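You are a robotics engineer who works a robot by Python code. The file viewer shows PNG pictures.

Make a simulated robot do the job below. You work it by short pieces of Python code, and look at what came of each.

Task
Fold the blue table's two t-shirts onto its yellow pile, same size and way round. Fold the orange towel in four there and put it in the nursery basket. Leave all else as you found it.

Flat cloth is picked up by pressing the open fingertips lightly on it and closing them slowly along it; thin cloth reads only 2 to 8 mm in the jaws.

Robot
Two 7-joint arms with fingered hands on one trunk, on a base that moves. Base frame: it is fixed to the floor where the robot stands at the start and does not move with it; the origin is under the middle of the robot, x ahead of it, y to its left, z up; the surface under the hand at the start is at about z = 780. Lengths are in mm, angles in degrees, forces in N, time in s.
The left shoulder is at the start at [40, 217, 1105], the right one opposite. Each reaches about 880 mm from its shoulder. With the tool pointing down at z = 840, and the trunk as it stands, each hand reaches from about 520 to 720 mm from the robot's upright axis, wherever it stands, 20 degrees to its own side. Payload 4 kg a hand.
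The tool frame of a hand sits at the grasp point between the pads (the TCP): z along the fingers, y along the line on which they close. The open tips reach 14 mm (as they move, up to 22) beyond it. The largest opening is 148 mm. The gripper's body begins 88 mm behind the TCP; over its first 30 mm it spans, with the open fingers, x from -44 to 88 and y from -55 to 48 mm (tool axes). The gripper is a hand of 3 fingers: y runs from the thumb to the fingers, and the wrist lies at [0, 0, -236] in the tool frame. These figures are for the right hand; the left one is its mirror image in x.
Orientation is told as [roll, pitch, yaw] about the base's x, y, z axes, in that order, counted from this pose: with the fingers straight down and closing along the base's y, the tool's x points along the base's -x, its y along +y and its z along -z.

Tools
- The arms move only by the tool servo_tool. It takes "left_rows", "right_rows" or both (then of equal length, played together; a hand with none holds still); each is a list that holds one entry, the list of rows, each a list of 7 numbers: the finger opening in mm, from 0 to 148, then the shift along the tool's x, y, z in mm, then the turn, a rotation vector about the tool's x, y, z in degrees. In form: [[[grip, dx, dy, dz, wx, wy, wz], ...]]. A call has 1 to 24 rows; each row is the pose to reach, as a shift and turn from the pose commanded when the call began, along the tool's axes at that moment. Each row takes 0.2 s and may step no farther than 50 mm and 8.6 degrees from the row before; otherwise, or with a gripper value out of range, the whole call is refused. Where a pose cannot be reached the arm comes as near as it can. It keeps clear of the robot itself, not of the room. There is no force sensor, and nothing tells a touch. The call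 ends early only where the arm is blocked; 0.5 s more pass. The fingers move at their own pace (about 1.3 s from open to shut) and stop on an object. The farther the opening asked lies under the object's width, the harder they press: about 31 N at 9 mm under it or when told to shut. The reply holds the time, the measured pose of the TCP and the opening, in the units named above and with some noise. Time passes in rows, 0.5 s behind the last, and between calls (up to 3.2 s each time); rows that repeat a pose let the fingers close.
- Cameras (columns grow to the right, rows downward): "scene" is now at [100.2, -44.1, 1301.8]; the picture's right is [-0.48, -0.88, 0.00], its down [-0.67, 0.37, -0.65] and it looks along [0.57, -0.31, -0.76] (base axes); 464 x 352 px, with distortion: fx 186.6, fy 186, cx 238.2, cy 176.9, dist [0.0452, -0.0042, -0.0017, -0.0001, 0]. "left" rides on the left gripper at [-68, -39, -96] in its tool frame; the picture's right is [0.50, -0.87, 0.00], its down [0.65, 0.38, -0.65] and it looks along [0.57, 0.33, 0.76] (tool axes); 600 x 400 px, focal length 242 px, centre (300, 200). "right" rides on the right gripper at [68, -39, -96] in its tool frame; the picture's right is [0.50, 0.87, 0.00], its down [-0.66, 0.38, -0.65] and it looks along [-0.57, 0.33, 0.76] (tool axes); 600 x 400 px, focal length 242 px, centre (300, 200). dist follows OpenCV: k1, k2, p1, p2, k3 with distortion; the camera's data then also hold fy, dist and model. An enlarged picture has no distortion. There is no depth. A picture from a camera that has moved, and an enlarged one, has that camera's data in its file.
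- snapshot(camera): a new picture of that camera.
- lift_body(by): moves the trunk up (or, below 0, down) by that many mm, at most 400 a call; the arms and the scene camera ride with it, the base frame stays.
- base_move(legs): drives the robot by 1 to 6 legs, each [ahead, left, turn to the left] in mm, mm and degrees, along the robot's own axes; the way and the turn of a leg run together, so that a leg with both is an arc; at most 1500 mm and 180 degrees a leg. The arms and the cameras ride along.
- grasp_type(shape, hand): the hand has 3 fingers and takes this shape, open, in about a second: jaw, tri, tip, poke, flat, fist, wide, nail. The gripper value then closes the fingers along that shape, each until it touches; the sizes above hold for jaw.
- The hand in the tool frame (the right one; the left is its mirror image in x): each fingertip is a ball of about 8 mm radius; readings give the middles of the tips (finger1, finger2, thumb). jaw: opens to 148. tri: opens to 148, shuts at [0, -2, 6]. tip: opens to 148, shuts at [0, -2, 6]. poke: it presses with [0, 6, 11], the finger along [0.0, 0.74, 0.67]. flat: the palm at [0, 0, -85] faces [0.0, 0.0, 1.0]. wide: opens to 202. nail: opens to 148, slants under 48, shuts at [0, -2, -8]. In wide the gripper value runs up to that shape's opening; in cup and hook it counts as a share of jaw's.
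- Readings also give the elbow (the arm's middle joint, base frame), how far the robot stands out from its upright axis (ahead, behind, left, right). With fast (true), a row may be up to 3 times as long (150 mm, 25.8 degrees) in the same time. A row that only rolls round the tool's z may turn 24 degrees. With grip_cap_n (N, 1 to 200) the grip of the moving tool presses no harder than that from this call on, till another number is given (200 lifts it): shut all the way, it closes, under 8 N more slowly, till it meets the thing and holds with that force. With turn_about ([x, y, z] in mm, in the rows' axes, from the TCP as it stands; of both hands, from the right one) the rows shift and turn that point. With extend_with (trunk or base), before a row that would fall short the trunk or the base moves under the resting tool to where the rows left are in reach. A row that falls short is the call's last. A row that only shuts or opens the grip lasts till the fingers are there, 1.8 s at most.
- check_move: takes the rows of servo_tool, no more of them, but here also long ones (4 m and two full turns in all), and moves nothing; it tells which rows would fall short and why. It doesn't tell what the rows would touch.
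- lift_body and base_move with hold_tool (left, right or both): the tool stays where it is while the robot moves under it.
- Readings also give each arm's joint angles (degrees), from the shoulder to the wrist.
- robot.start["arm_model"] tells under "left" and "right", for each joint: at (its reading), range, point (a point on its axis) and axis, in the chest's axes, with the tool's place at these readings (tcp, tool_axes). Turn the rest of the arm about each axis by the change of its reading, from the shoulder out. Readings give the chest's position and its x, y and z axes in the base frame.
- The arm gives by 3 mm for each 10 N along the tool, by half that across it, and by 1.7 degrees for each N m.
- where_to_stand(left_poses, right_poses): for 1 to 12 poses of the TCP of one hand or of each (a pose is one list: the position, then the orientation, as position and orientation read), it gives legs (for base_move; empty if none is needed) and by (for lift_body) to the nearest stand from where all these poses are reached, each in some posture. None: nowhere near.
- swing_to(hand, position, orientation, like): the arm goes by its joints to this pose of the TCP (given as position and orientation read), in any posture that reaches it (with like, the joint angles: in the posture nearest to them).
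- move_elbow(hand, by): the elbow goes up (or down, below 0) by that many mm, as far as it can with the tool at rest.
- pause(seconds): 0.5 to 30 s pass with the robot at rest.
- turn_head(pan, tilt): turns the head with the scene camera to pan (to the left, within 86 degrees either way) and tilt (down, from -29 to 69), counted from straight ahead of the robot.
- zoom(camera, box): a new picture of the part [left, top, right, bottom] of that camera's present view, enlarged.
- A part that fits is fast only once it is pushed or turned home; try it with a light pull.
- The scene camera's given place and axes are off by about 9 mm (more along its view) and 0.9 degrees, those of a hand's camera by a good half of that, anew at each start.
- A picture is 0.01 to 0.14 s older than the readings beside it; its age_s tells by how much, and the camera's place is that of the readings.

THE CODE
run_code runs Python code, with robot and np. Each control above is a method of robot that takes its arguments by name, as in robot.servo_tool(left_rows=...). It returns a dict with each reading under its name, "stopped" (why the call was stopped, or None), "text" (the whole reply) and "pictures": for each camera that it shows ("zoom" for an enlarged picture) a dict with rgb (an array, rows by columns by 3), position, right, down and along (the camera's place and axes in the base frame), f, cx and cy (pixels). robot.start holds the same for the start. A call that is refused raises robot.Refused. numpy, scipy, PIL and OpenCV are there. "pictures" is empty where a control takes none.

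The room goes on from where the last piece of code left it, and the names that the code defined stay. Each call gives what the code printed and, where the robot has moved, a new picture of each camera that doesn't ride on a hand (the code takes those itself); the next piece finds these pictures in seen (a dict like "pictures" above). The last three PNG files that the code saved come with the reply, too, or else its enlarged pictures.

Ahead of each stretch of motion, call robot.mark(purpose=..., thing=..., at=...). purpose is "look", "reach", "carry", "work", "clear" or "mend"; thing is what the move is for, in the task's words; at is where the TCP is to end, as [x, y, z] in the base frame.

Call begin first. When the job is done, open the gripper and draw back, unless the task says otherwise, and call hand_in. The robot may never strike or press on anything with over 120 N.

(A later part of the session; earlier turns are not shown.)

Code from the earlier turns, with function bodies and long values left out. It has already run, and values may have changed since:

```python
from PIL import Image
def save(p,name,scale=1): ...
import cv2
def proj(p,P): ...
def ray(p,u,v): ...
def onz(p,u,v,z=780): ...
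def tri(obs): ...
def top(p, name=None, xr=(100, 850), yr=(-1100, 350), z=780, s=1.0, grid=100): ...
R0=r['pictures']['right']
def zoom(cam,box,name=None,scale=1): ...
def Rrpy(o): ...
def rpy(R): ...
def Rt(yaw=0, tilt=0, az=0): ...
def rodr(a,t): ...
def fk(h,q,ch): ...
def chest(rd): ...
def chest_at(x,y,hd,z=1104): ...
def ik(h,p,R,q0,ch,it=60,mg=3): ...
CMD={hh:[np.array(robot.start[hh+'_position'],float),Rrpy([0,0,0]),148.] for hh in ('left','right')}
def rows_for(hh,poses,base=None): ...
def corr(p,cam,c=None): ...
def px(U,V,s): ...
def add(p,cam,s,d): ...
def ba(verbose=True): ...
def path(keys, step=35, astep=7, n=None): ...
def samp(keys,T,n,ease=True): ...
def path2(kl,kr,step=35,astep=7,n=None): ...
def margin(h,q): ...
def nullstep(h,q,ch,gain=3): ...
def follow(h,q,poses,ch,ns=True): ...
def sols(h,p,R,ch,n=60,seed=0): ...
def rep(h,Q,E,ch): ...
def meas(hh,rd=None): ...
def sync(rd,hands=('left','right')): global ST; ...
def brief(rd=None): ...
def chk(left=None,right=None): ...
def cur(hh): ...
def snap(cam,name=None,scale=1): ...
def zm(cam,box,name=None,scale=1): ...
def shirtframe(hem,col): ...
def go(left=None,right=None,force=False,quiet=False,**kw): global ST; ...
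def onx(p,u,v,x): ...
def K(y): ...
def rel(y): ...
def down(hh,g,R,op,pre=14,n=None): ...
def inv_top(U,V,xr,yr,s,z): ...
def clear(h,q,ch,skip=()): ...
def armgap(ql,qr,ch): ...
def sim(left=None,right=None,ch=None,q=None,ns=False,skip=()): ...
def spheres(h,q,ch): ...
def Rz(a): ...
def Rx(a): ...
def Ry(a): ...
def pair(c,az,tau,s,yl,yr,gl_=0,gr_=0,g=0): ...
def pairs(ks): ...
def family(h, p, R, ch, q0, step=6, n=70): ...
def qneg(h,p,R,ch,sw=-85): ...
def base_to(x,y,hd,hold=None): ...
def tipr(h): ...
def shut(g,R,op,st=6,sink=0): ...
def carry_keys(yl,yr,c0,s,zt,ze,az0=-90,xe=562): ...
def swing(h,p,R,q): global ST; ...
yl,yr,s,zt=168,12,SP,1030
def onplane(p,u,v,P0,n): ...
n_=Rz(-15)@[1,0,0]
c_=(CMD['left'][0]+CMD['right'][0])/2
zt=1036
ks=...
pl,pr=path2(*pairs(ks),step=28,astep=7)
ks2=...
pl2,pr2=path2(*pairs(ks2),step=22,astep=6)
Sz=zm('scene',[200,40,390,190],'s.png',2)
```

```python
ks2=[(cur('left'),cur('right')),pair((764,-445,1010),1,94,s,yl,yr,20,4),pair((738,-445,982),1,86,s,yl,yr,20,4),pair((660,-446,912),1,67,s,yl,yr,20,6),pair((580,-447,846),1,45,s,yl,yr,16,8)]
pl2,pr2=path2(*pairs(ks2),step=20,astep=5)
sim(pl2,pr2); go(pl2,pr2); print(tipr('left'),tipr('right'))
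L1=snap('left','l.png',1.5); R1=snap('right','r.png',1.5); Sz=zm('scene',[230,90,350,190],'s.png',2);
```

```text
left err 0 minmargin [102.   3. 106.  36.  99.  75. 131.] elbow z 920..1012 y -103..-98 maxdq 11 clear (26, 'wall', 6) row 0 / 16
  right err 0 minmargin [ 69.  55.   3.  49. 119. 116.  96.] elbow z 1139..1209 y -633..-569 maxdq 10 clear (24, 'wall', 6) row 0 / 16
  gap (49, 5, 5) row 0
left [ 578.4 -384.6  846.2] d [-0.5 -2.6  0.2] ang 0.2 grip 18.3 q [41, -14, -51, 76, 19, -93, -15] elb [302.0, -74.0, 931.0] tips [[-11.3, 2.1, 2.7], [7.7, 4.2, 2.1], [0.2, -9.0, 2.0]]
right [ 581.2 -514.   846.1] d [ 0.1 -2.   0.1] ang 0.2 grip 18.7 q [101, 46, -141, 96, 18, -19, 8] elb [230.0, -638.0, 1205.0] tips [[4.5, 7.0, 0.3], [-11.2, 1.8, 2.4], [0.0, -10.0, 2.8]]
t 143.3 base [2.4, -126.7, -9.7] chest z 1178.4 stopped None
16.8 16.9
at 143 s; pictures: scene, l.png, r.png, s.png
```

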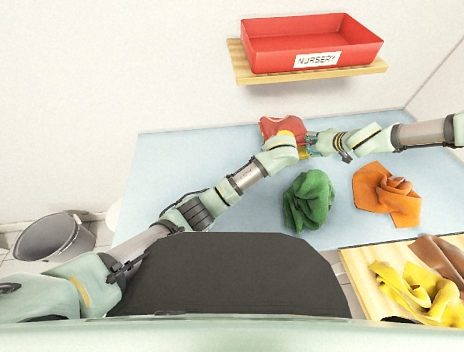

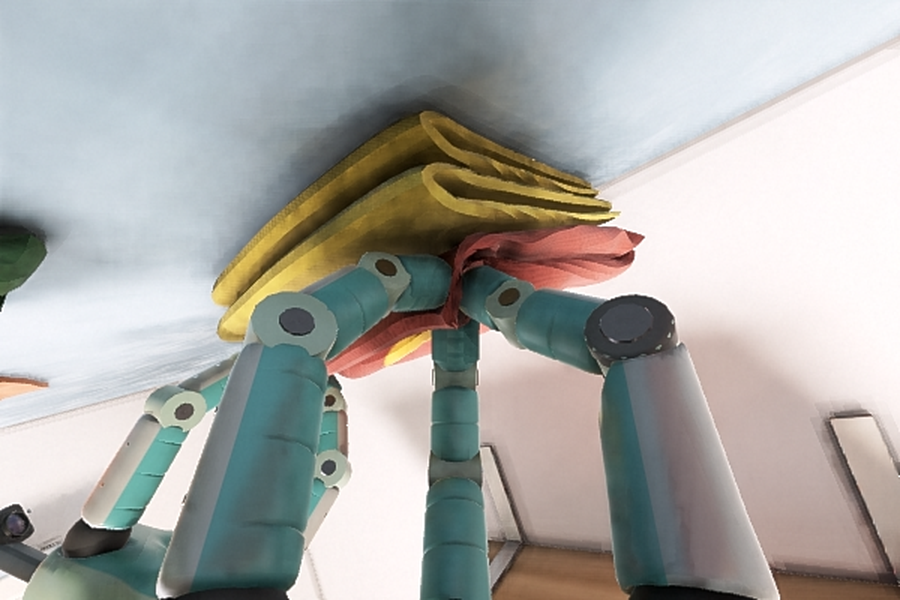

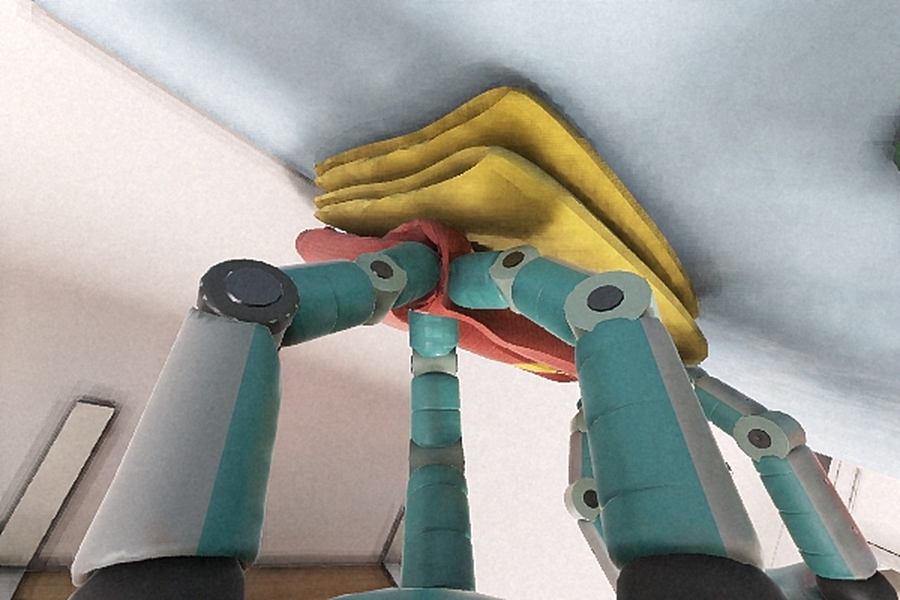

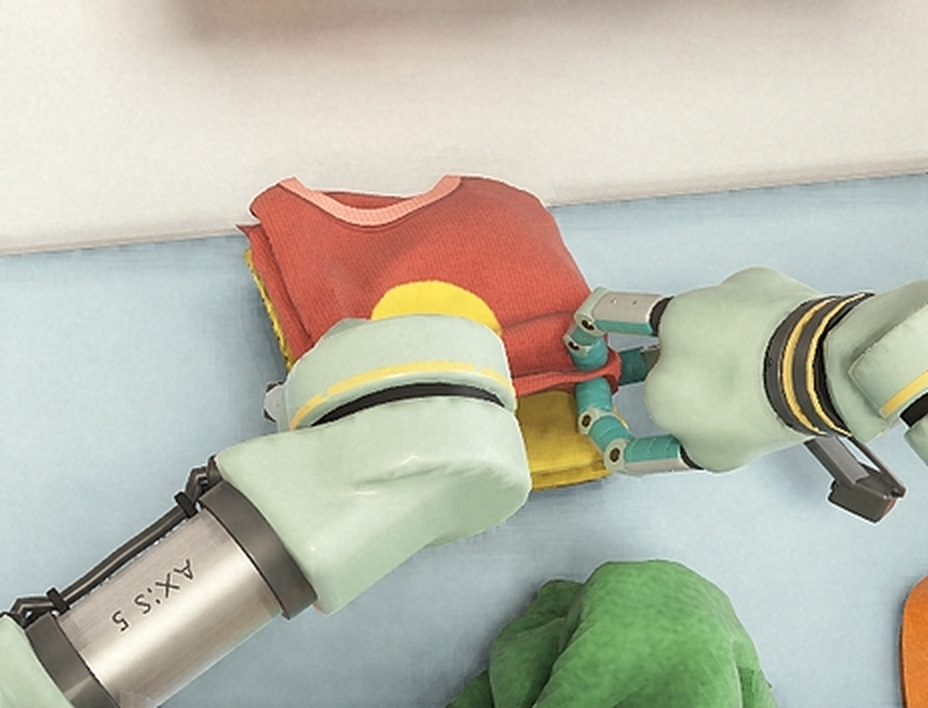

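```python
print(tri([(Sz,*px(236,226,2)),(L1,*px(644,237,1.5))]))
for z in (825,840,855): print(z,[onz(Sz,*px(*uv,2),z).round()[:2] for uv in [(293,178),(460,176),(250,206),(548,205)]])
top(Sz,'t.png',xr=(500,820),yr=(-620,-300),z=840,s=2.5,grid=50);
```

```text
(array([ 743.8, -348.4,  837.7]), array([0.1, 0.1]))
825 [array([ 799., -400.]), array([ 785., -506.]), array([ 777., -366.]), array([ 748., -551.])]
840 [array([ 780., -393.]), array([ 766., -496.]), array([ 758., -360.]), array([ 730., -540.])]
855 [array([ 761., -386.]), array([ 747., -486.]), array([ 739., -354.]), array([ 712., -529.])]
at 143 s; pictures: t.png
```

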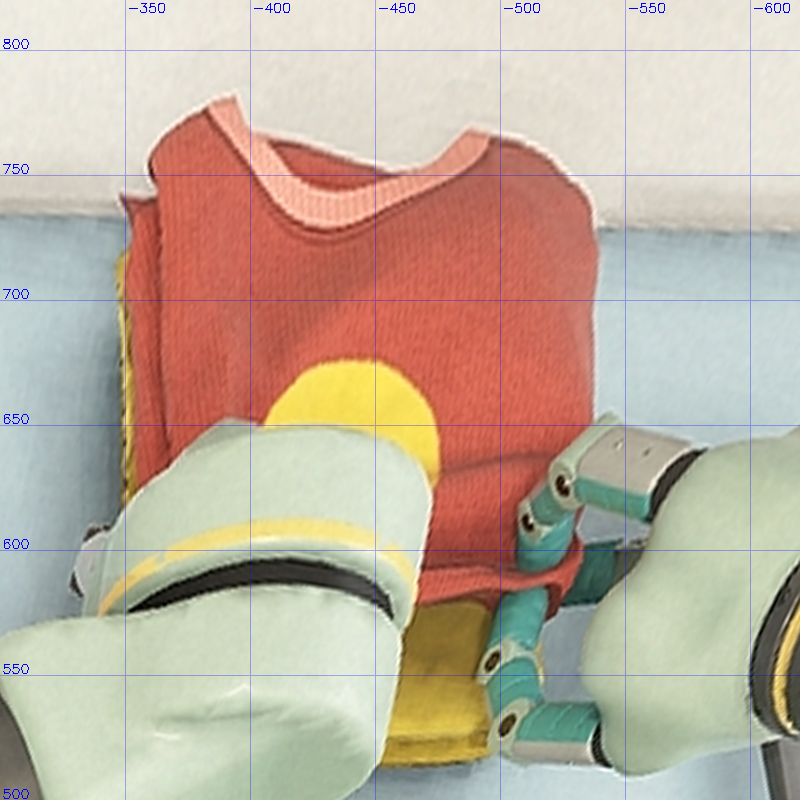

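```python
def P_(c,tau,g,sp=None): return pair(c,1,tau,sp or s,yl,yr,16,8,g)
ks=[P_((572,-447,843),44,0),P_((571,-447,843),44,14),P_((570,-447,844),44,28),P_((566,-447,846),44,40),P_((556,-447,851),44,46,s+6),P_((538,-447,865),44,48,s+14),P_((515,-447,890),43,48,s+26),P_((492,-447,920),40,48,s+40),P_((478,-447,940),37,48,s+50)]
pl,pr=pairs(ks); sim(pl,pr)
robot.mark(purpose='clear',thing='folded red t-shirt',at=[478,-447,940])
go(pl,pr)
L1=snap('left','l.png',1.5); R1=snap('right','r.png',1.5); Sz=zm('scene',[230,90,350,190],'s.png',2);
```

```text
left err 0 minmargin [100.   3.  96.  42. 118.  24. 157.] elbow z 909..929 y -100..-76 maxdq 15 clear (50, 'table', 7) row 0 / 9
  right err 0 minmargin [ 48.  68.   3.  29.  89. 131. 130.] elbow z 1206..1256 y -688..-637 maxdq 22 clear (58, 'table', 7) row 0 / 9
  gap (49, 5, 5) row 0
left [ 475.6 -357.9  941.1] d [-0.8 -0.9  1.1] ang 0.3 grip 48.1 q [68, -4, -78, 103, 74, -126, 39] elb [406.0, -31.0, 1051.0] tips [[-28.2, 16.4, 6.4], [26.9, 15.7, 6.0], [-0.1, -32.4, 6.6]]
right [ 479.3 -537.8  940.3] d [-0.3 -0.8  0.3] ang 0.3 grip 47.7 q [124, 62, -146, 116, 72, -33, -40] elb [119.0, -687.0, 1262.0] tips [[27.7, 16.2, 5.7], [-28.0, 16.1, 6.2], [-0.2, -31.5, 6.3]]
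t 147.6 base [2.4, -126.7, -9.7] chest z 1179.1 stopped None
at 148 s; pictures: scene, l.png, r.png, s.png
```

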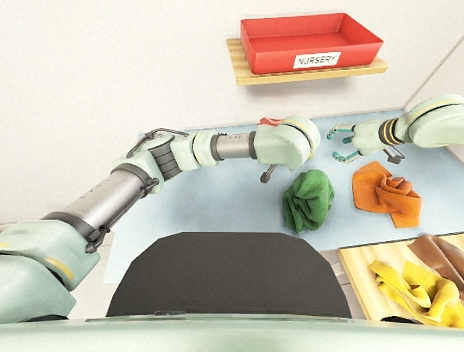

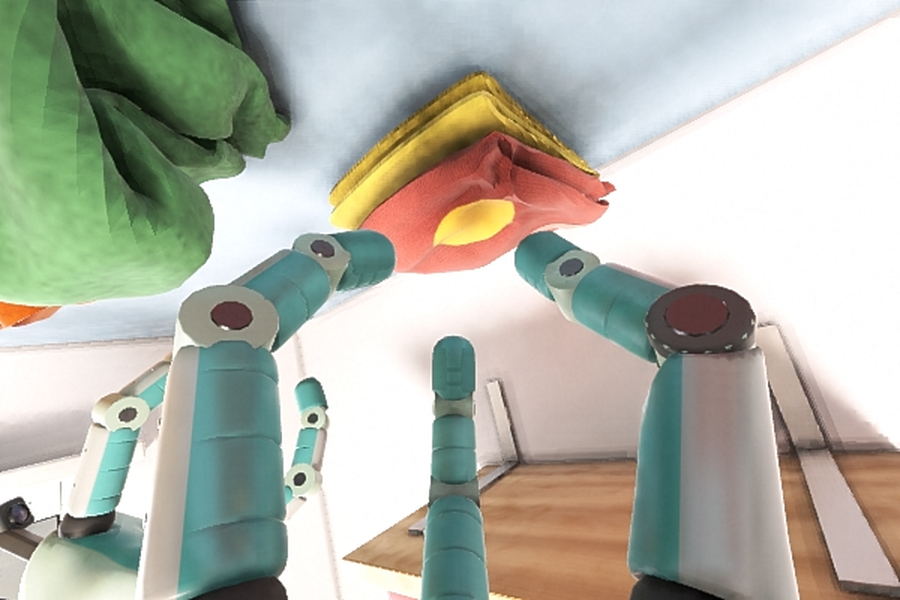

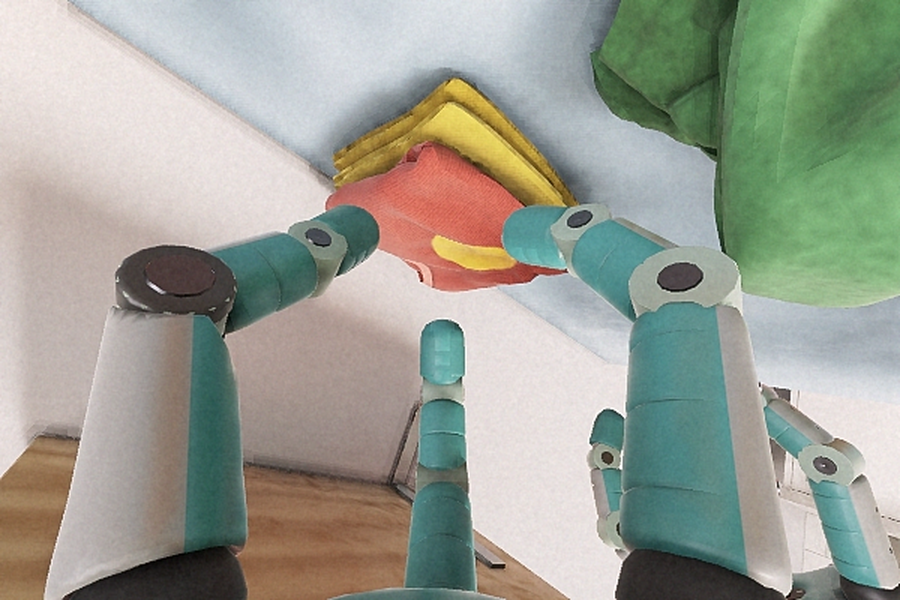

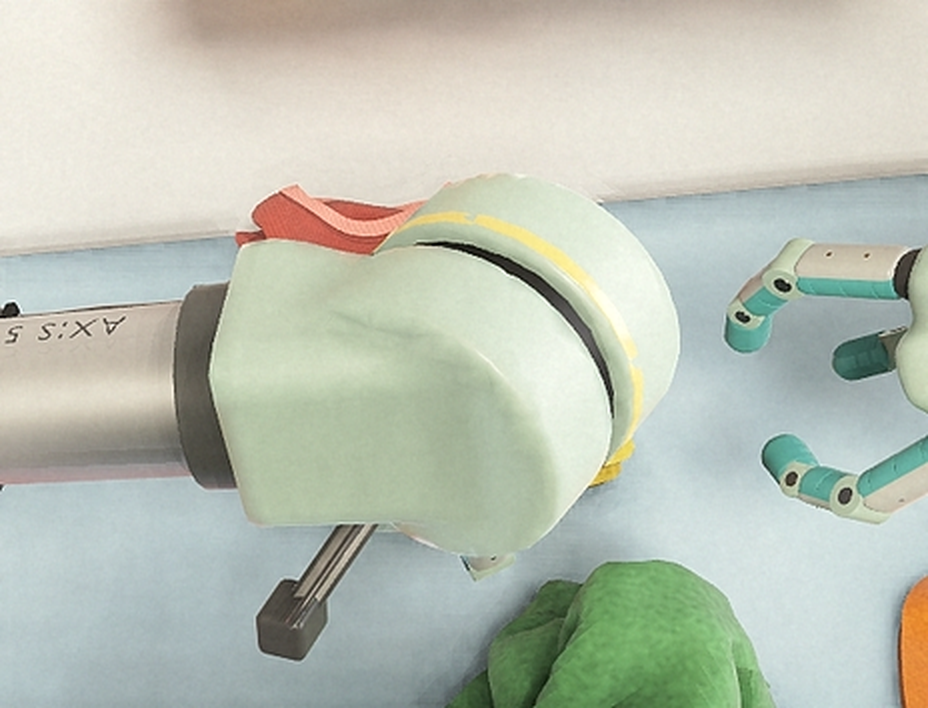

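```python
a=zm('left',[200,30,440,200]); b=zm('right',[190,30,430,200]); Image.fromarray(np.hstack([a['rgb'],b['rgb']])).save('z.png')
G1=zm('scene',[270,160,350,240],'g1.png',2.5)
def enh(p,name,scale=2,gain=2.0):
    im=np.asarray(p['rgb']).astype(np.uint8); im=cv2.resize(im,None,fx=scale,fy=scale,interpolation=cv2.INTER_CUBIC)
    lab=cv2.cvtColor(im,cv2.COLOR_RGB2LAB); lab[...,0]=cv2.createCLAHE(gain,(4,4)).apply(lab[...,0]); Image.fromarray(cv2.cvtColor(lab,cv2.COLOR_LAB2RGB)).save(name)
enh(G1,'g1.png',2.5)
enh(R0,'g2.png',2)
```

```text
at 148 s; pictures: z.png, g1.png, g2.png
```

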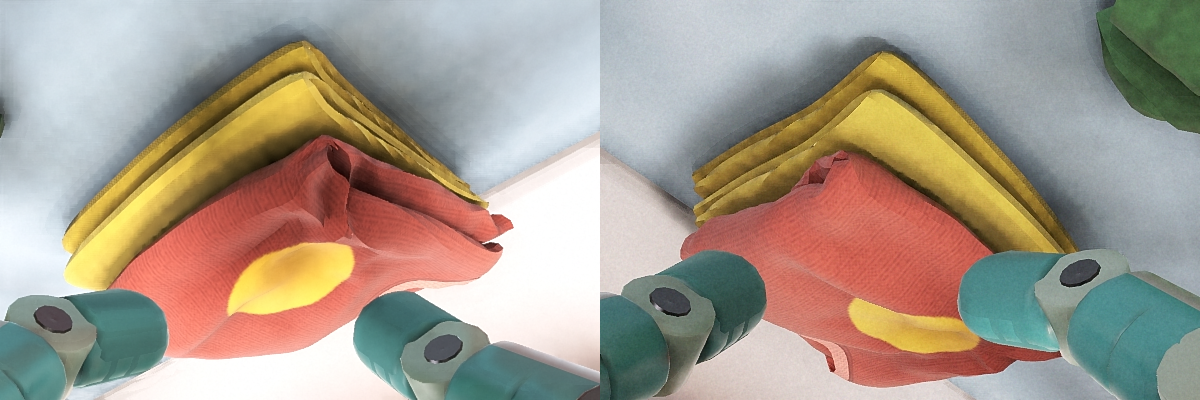

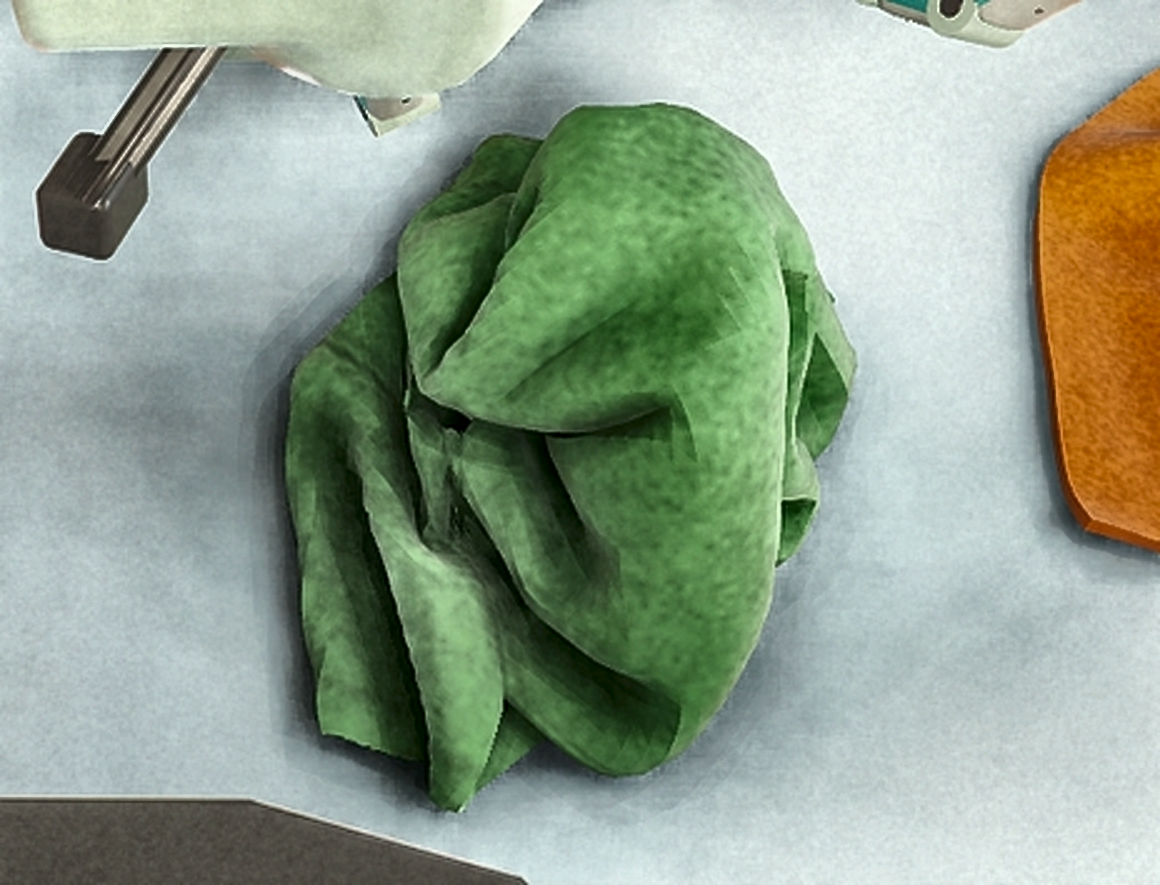

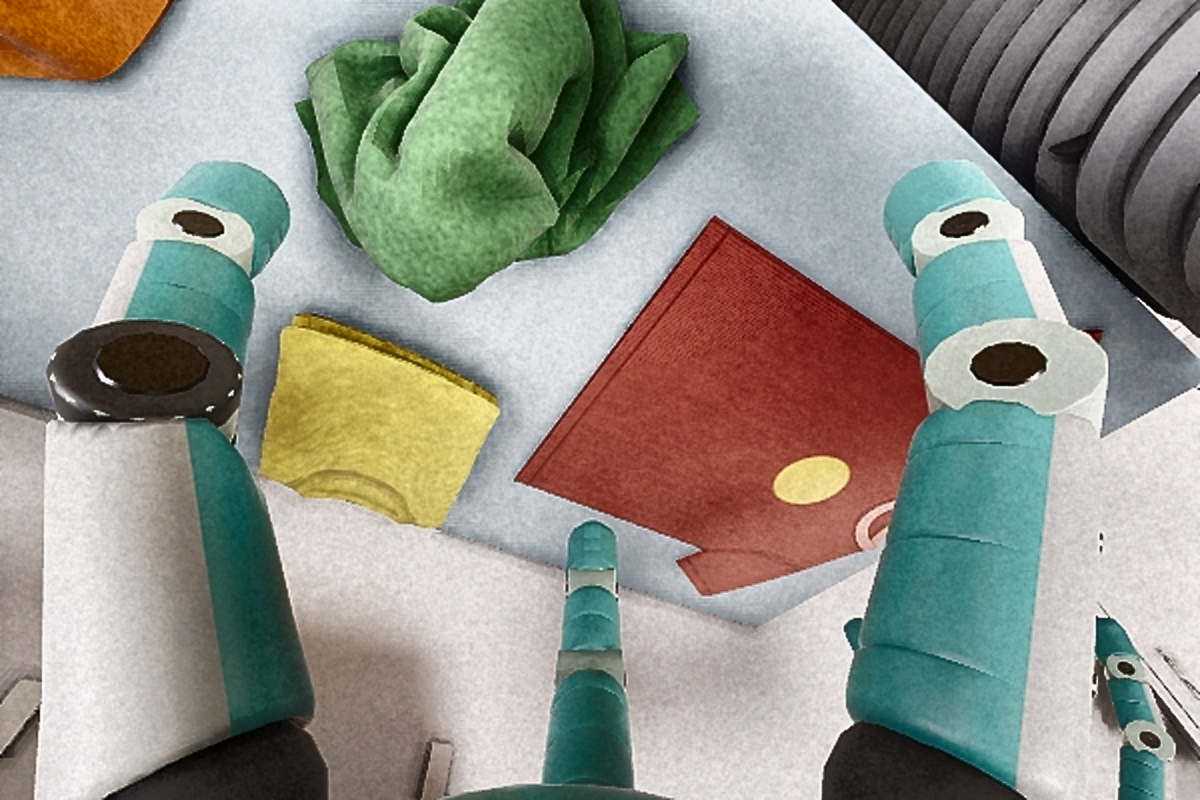

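```python
R0c=corr(R0,'right')
print(tri([(G1,*px(322,735,2.5)),(R0c,*px(700,115,2))]),tri([(G1,*px(452,808,2.5)),(R0c,*px(688,35,2))]))
robot.mark(purpose='reach',thing='green t-shirt',at=[305,-350,800])
kl=[cur('left'),([400,-320,930],Rt(135,20,-30),44),([315,-325,885],Rt(110,12,-70),40)]
kr=[cur('right'),([440,-580,960],Rt(35,18,20),44),([400,-610,960],Rt(50,5,0),40)]
pl,pr=path2(kl,kr); q=sim(pl,pr); print(q); print(chk(pl,pr))
```

```text
(array([ 294.8, -344.2,  788.8]), array([0., 0.])) (array([ 267.7, -373.4,  790.1]), array([0.5, 0.5]))
  left err 0 minmargin [ 97.  19.  69.  34.  58.  35. 136.] elbow z 1026..1079 y -33..-16 maxdq 6 clear (126, 'shelf', 5) row 0 / 10
  right err 0 minmargin [41. 82.  3. 30. 39. 89. 75.] elbow z 1260..1289 y -688..-678 maxdq 12 clear (116, 'shelf', 5) row 2 / 10
  gap (110, 5, 5) row 0
{'left': array([  63.91704752,   -4.36278353,  -78.01811226,  110.20230671,
        106.00821243, -128.65073613,    1.06332676]), 'right': array([ 129.48154134,   59.4316317 , -143.98315094,  102.51903659,
        124.69643789,  -75.35931731,  -96.81357412])}
every row is in reach
at 148 s; pictures: scene
```

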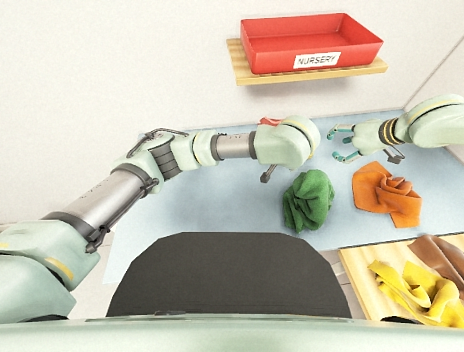

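```python
go(pl,pr)
L1=snap('left'); R1=snap('right'); enh(L1,'l.png',2); enh(R1,'r.png',2)
Sz=zm('scene',[230,90,350,190],'s.png',2);
```

```text
left [ 314.7 -325.7  885.9] d [-0.3 -0.7  0.9] ang 0.1 grip 40.5 q [65, -4, -78, 111, 107, -129, 2] elb [396.0, -32.0, 1030.0] tips [[-25.0, 13.9, 5.3], [25.0, 14.3, 6.8], [-0.2, -27.4, 5.7]]
right [ 399.7 -610.4  960.2] d [-0.3 -0.4  0.2] ang 0.3 grip 40.7 q [116, 66, -122, 104, 123, -90, -89] elb [112.0, -693.0, 1241.0] tips [[24.7, 14.1, 5.9], [-25.0, 13.6, 5.7], [0.7, -27.9, 6.1]]
t 150.8 base [2.4, -126.7, -9.7] chest z 1178.1 stopped None
at 151 s; pictures: scene, l.png, r.png, s.png
```

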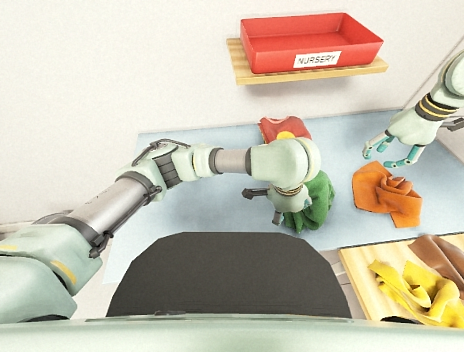

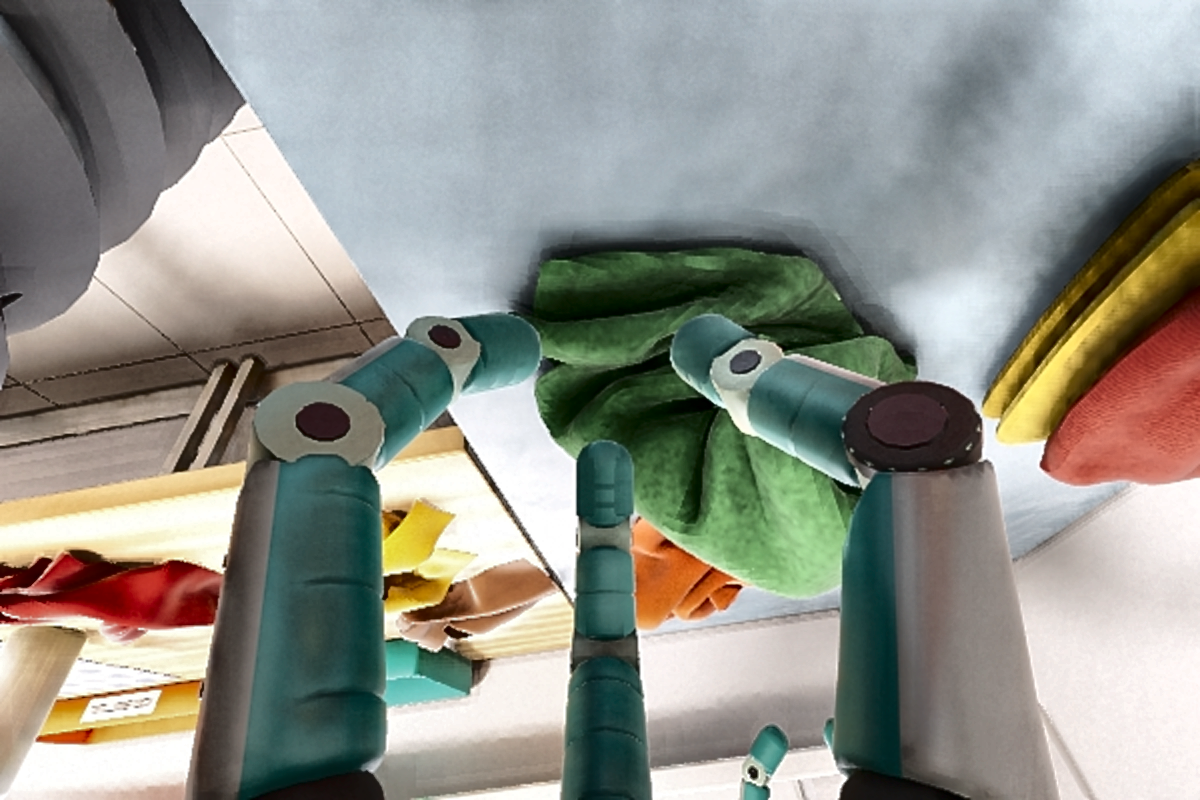

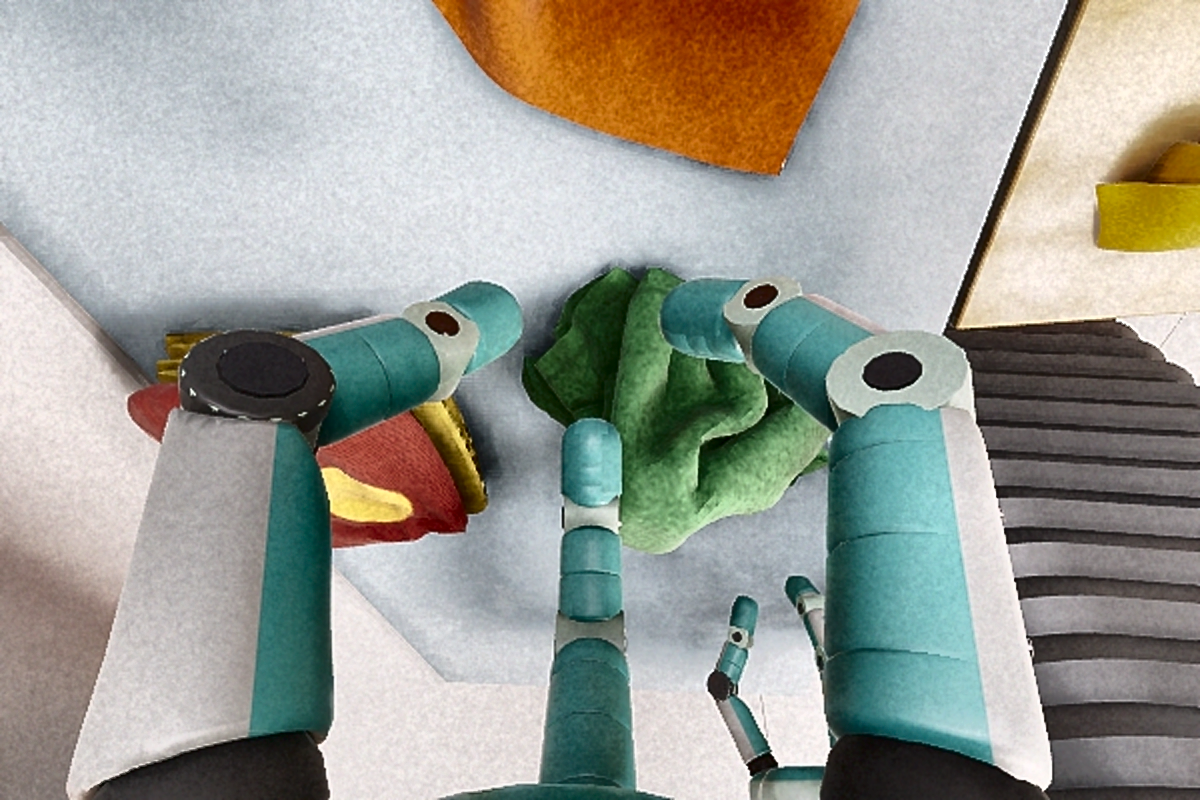

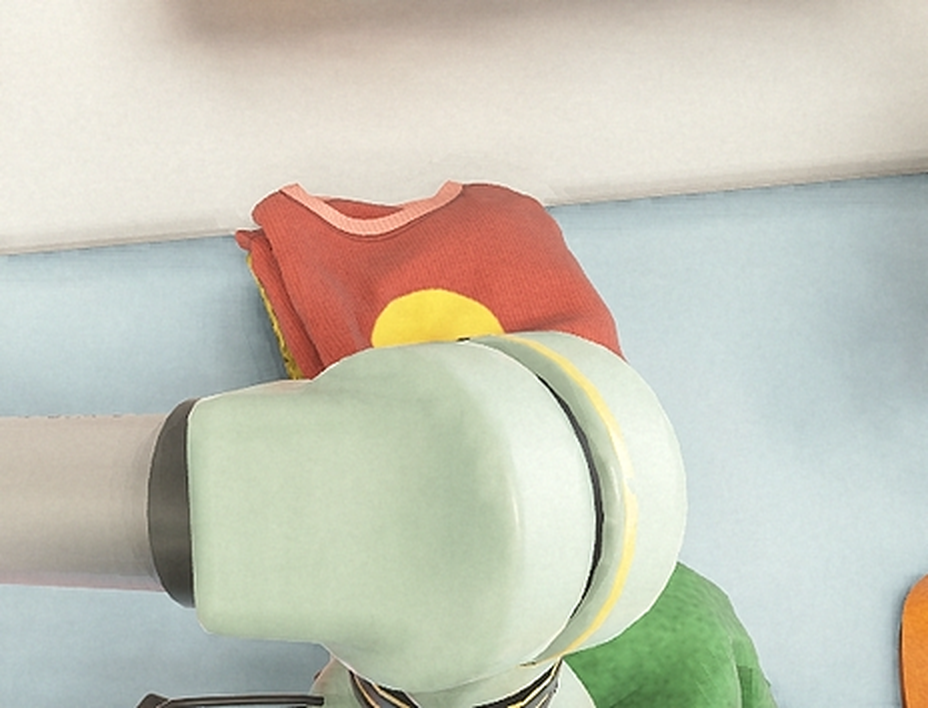

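```python
a=zm('left',[255,110,375,190]); enh(a,'a.png',2)
b=zm('left',[340,110,470,200]); enh(b,'b.png',2)
c=zm('right',[250,120,400,230]); enh(c,'c.png',2)
```

```text
at 151 s; pictures: a.png, b.png, c.png
```

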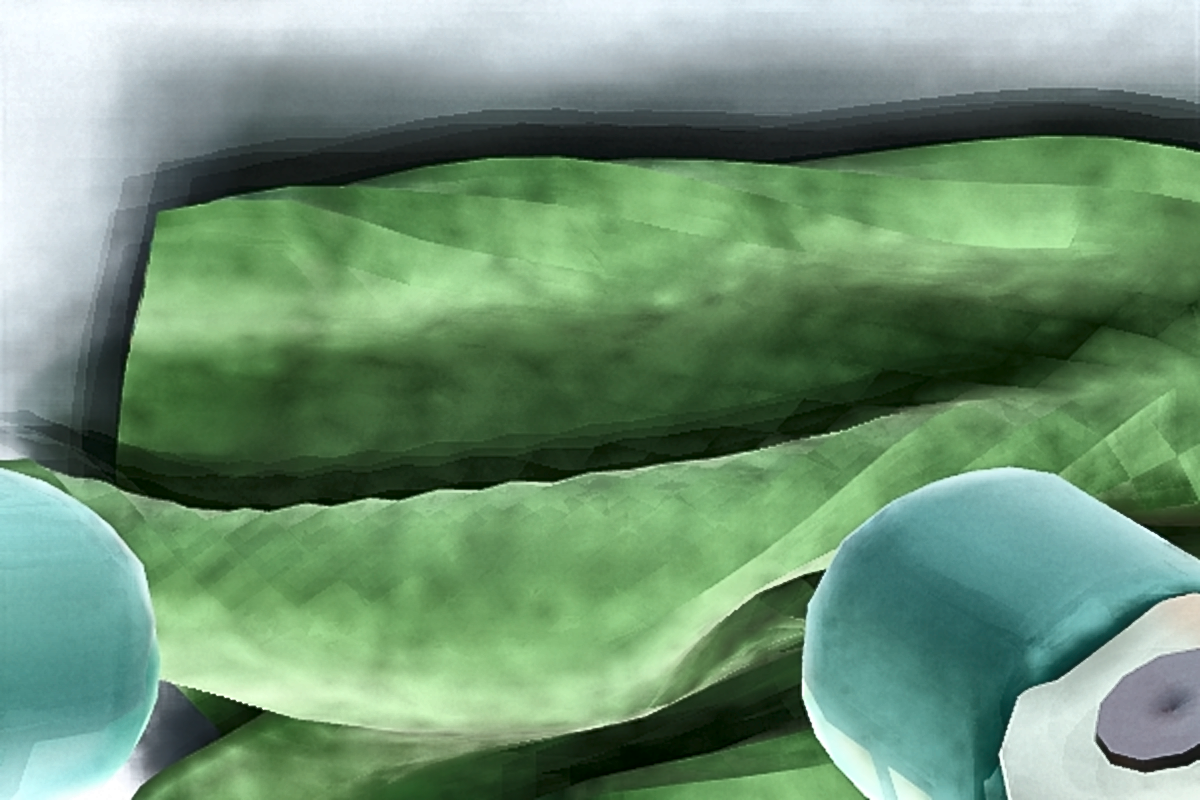

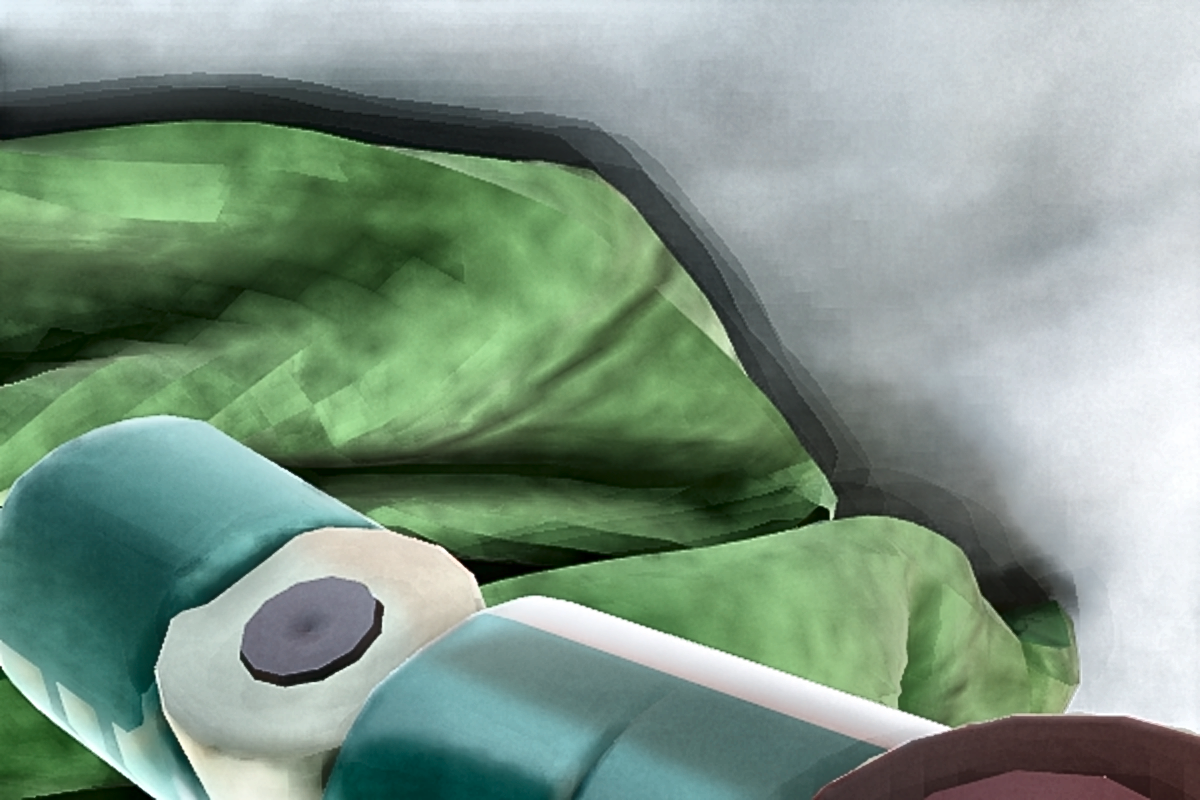

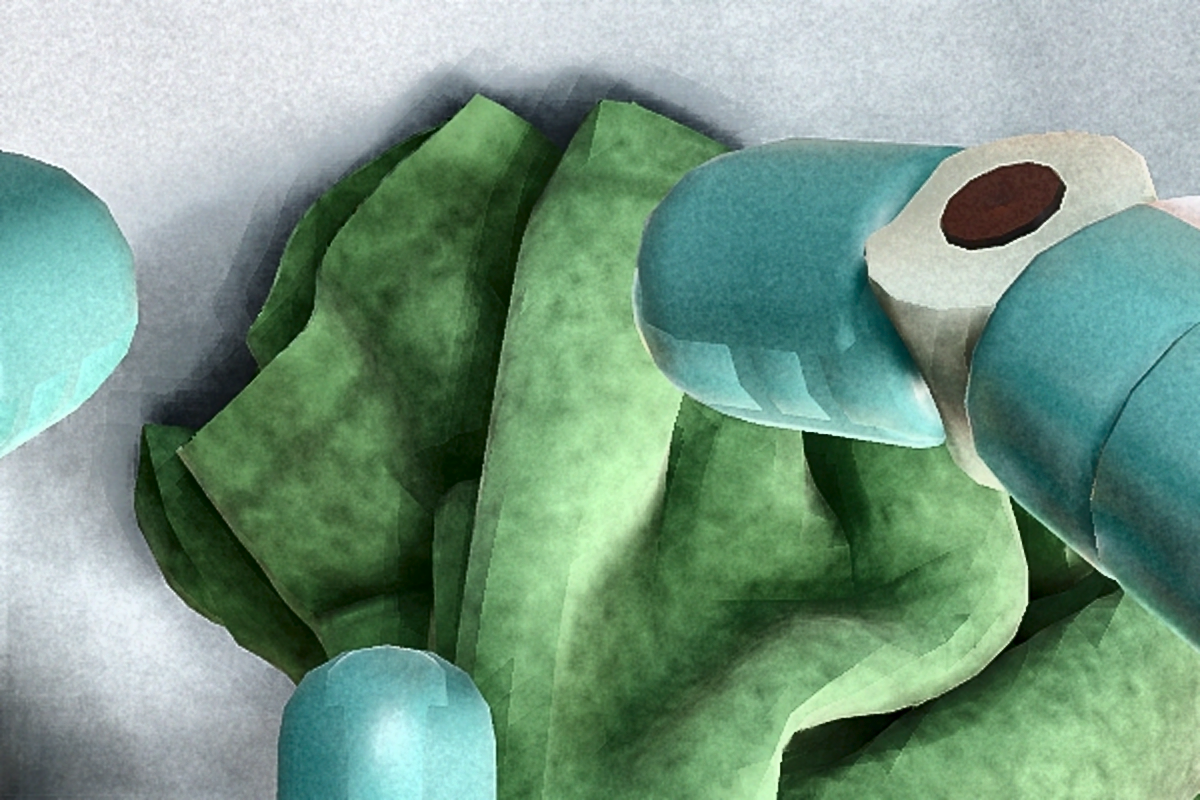

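```python
g=np.array([307,-351,794.]); Rg=Rt(70)
ps=path([cur('left'),(g+[0,4,45],Rt(78,3,-70),32),(g+[0,0,16],Rg,32)],n=7)+[(g+[0,0,dz],Rg,32) for dz in (7,2,0)]+shut(g,Rg,32,sink=1.5)
sim(left=ps); go(left=ps); print(tipr('left'))
a=zm('left',[170,80,430,260]); enh(a,'a.png',1.5)
```

```text
left err 0 minmargin [106.   9.  69.  35.  55.  27. 124.] elbow z 965..1026 y -82..-38 maxdq 9 clear (75, 'table', 4) row 11 / 16
  gap (167, 0, 5) row 8
left [ 306.9 -351.4  793.4] d [-0.1 -0.4  0.9] ang 0.2 grip 18.9 q [54, -13, -80, 89, 102, -133, -48] elb [343.0, -77.0, 977.0] tips [[-5.8, 1.8, -0.2], [8.7, 4.4, 0.9], [0.6, -8.8, 1.6]]
right [ 399.8 -610.4  960.2] d [-0.2 -0.4  0.2] ang 0.3 grip 40.7 q [116, 66, -122, 104, 123, -90, -89] elb [113.0, -693.0, 1241.0] tips [[24.7, 14.1, 5.9], [-25.0, 13.6, 5.7], [0.7, -27.9, 6.1]]
t 154.7 base [2.4, -126.7, -9.7] chest z 1178.7 stopped None
14.3
at 155 s; pictures: scene, a.png
```

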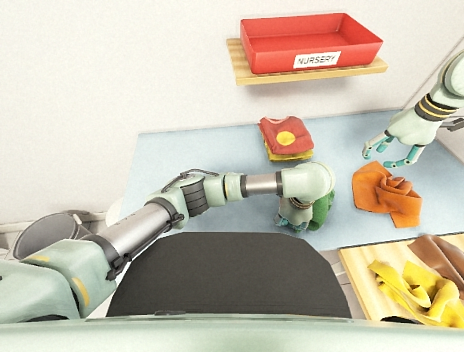

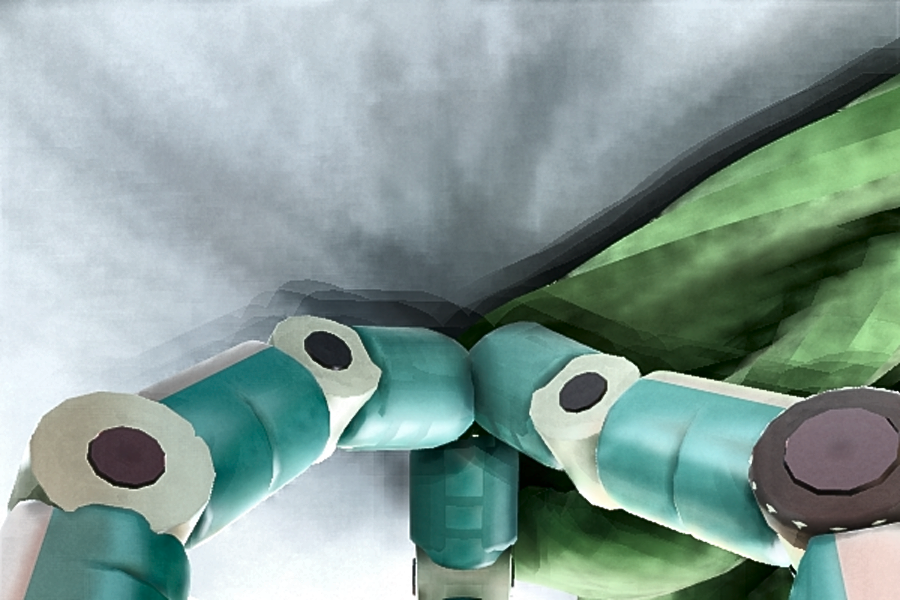

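```python
Sz=zm('scene',[245,105,330,170],'s.png',2); top(Sz,'t.png',xr=(500,820),yr=(-620,-300),z=835,s=2.5,grid=50)
robot.mark(purpose='work',thing='green t-shirt',at=[520,-60,1370])
ps=path([cur('left'),(g+[2,6,30],Rg,0),([345,-280,960],Rt(75,15,-60),0)],step=28)
sim(left=ps); go(left=ps); print(tipr('left'))
R1=snap('right'); enh(R1,'r.png',1.5)
```

```text
left err 0 minmargin [ 96.  10.  67.  25.  46.  30. 125.] elbow z 985..1086 y -78..7 maxdq 5 clear (89, 'table', 4) row 0 / 8
  gap (170, 0, 5) row 0
left [ 344.3 -280.4  960.7] d [-0.7 -0.4  0.7] ang 0.1 grip 18.9 q [75, 3, -73, 120, 118, -132, -28] elb [429.0, 8.0, 1091.0] tips [[-5.8, 1.8, -0.2], [8.7, 4.4, 0.9], [0.6, -8.8, 1.6]]
right [ 399.8 -610.7  960. ] d [-0.2 -0.7  0. ] ang 0.3 grip 40.7 q [116, 66, -122, 104, 123, -90, -89] elb [112.0, -694.0, 1241.0] tips [[24.7, 14.1, 5.9], [-25.0, 13.6, 5.7], [0.7, -27.9, 6.1]]
t 156.9 base [2.4, -126.7, -9.7] chest z 1179.3 stopped None
14.3
at 158 s; pictures: scene, s.png, t.png, r.png
```

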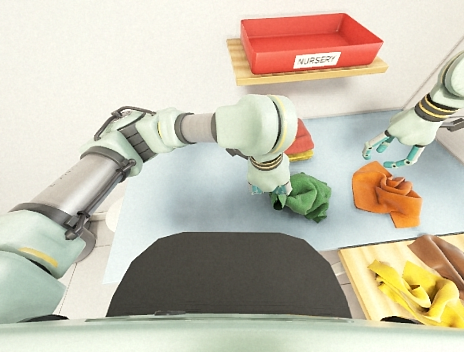

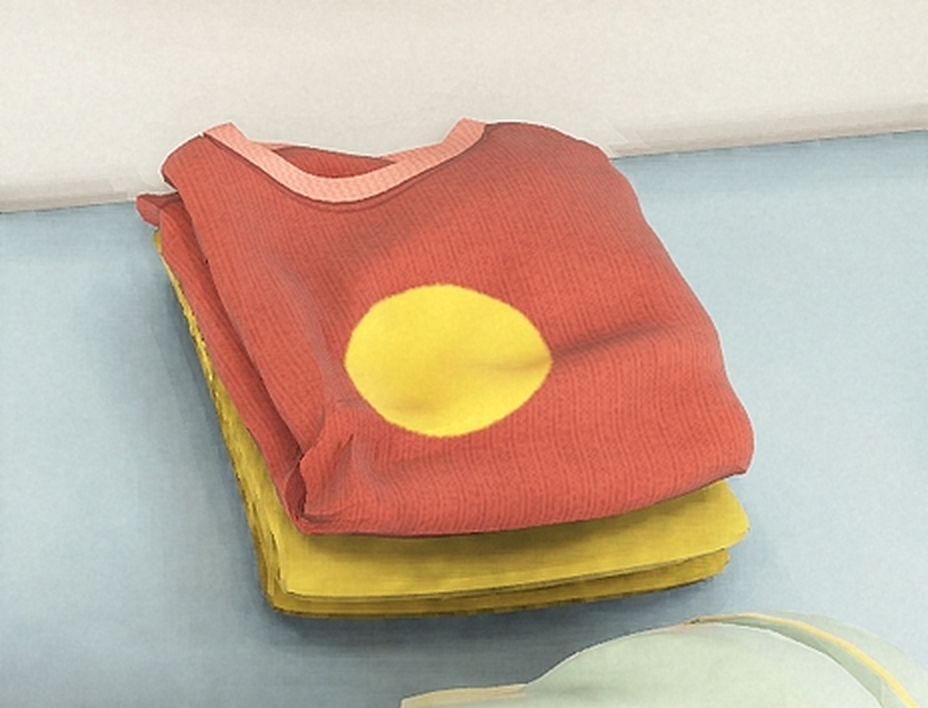

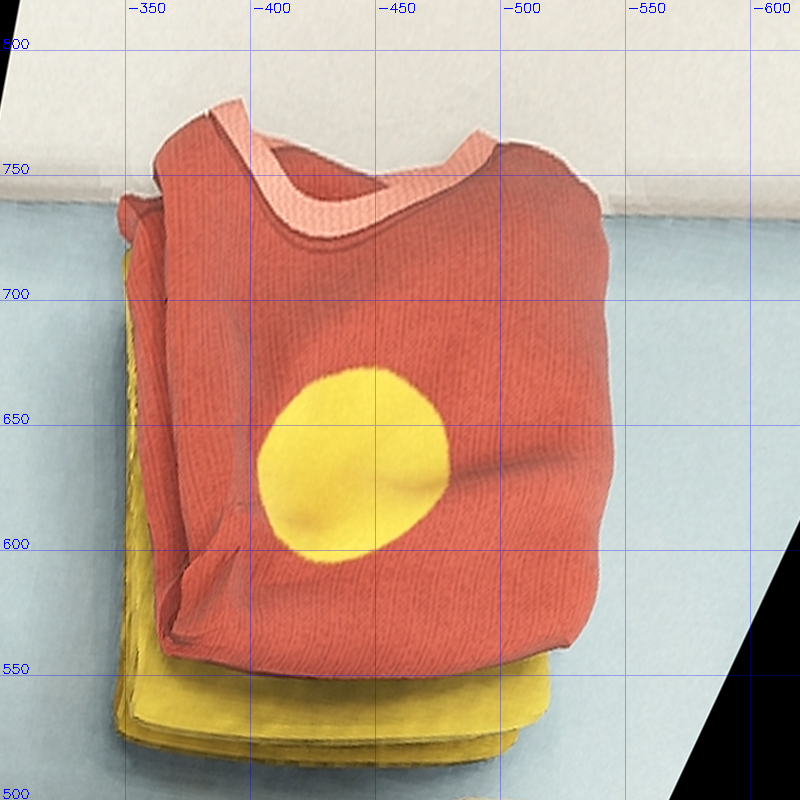

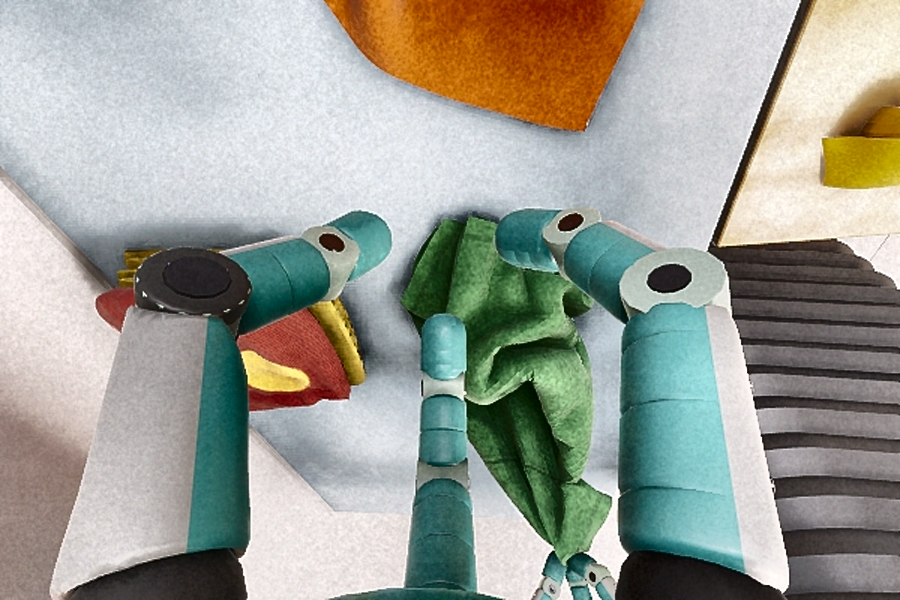

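```python
for az,tl in [(-35,75),(-55,70)]:
    ps=path([cur('left'),([410,-170,1150],Rt(80,45,(az-60)/2),0),([500,-50,1375],Rt(85,tl,az),0)],step=36)
    print(len(ps),sim(left=ps)['left'].round(),chk(ps))
```

```text
left err 0 minmargin [ 78.  27.  75.   3.  42.  30. 117.] elbow z 1098..1217 y 18..222 maxdq 5 clear (160, 'shelf', 7) row 0 / 16
  gap (251, 5, 5) row 0
16 [  92.   34.  -21.  128.  115. -134.  -55.] every row is in reach
  left err 0 minmargin [ 83.  28.  76.   6.  37.  33. 111.] elbow z 1095..1195 y 20..222 maxdq 5 clear (159, 'shelf', 7) row 0 / 16
  gap (251, 5, 5) row 0
16 [  87.   33.  -12.  115.  126. -125.  -61.] every row is in reach
at 158 s; pictures: scene
```

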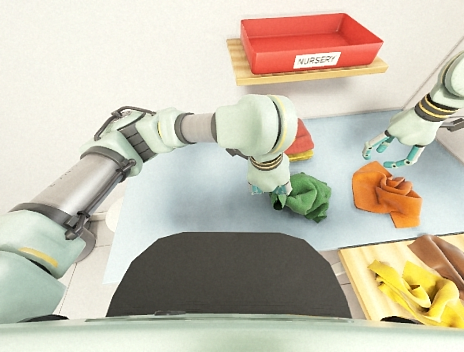

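```python
kl=[cur('left'),([420,-170,1150],Rt(80,42,-58),0),([505,-50,1375],Rt(85,70,-55),0)]
kr=[cur('right'),([400,-540,990],Rt(42,22,55),50),([410,-370,1010],Rt(30,55,60),60)]
pl,pr=path2(kl,kr,step=34); print(len(pl)); sim(pl,pr); go(pl,pr); print(tipr('left'))
ST=robot.turn_head(pan=15,tilt=35)
R1=snap('right'); enh(R1,'r.png',1.5); S2=snap('scene'); Sz=zm('scene',[130,30,330,330]); enh(Sz,'s.png',2.5)
```

```text
17
  left err 0 minmargin [ 83.  27.  76.  10.  36.  33. 110.] elbow z 1095..1193 y 19..218 maxdq 5 clear (150, 'shelf', 5) row 5 / 17
  right err 0 minmargin [54. 73. 26. 19. 31. 75. 82.] elbow z 1201..1240 y -707..-694 maxdq 7 clear (137, 'shelf', 4) row 0 / 17
  gap (251, 5, 5) row 0
left [ 504.7  -49.7 1375.6] d [-0.3  0.3  0.6] ang 0.2 grip 18.9 q [88, 33, -12, 113, 127, -126, -61] elb [419.0, 218.0, 1196.0] tips [[-6.4, 1.6, -1.7], [8.7, 4.4, 0.9], [-0.2, -10.4, 2.1]]
right [ 409.4 -370.2 1009.4] d [-0.6 -0.2 -0.6] ang 0.3 grip 57.8 q [104, 71, -114, 126, 125, -32, -86] elb [91.0, -704.0, 1200.0] tips [[31.8, 18.8, 6.5], [-32.0, 18.2, 6.0], [0.4, -36.9, 6.2]]
t 162.4 base [2.4, -126.7, -9.7] chest z 1175.7 stopped None
15.6
at 165 s; pictures: scene, r.png, s.png
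```

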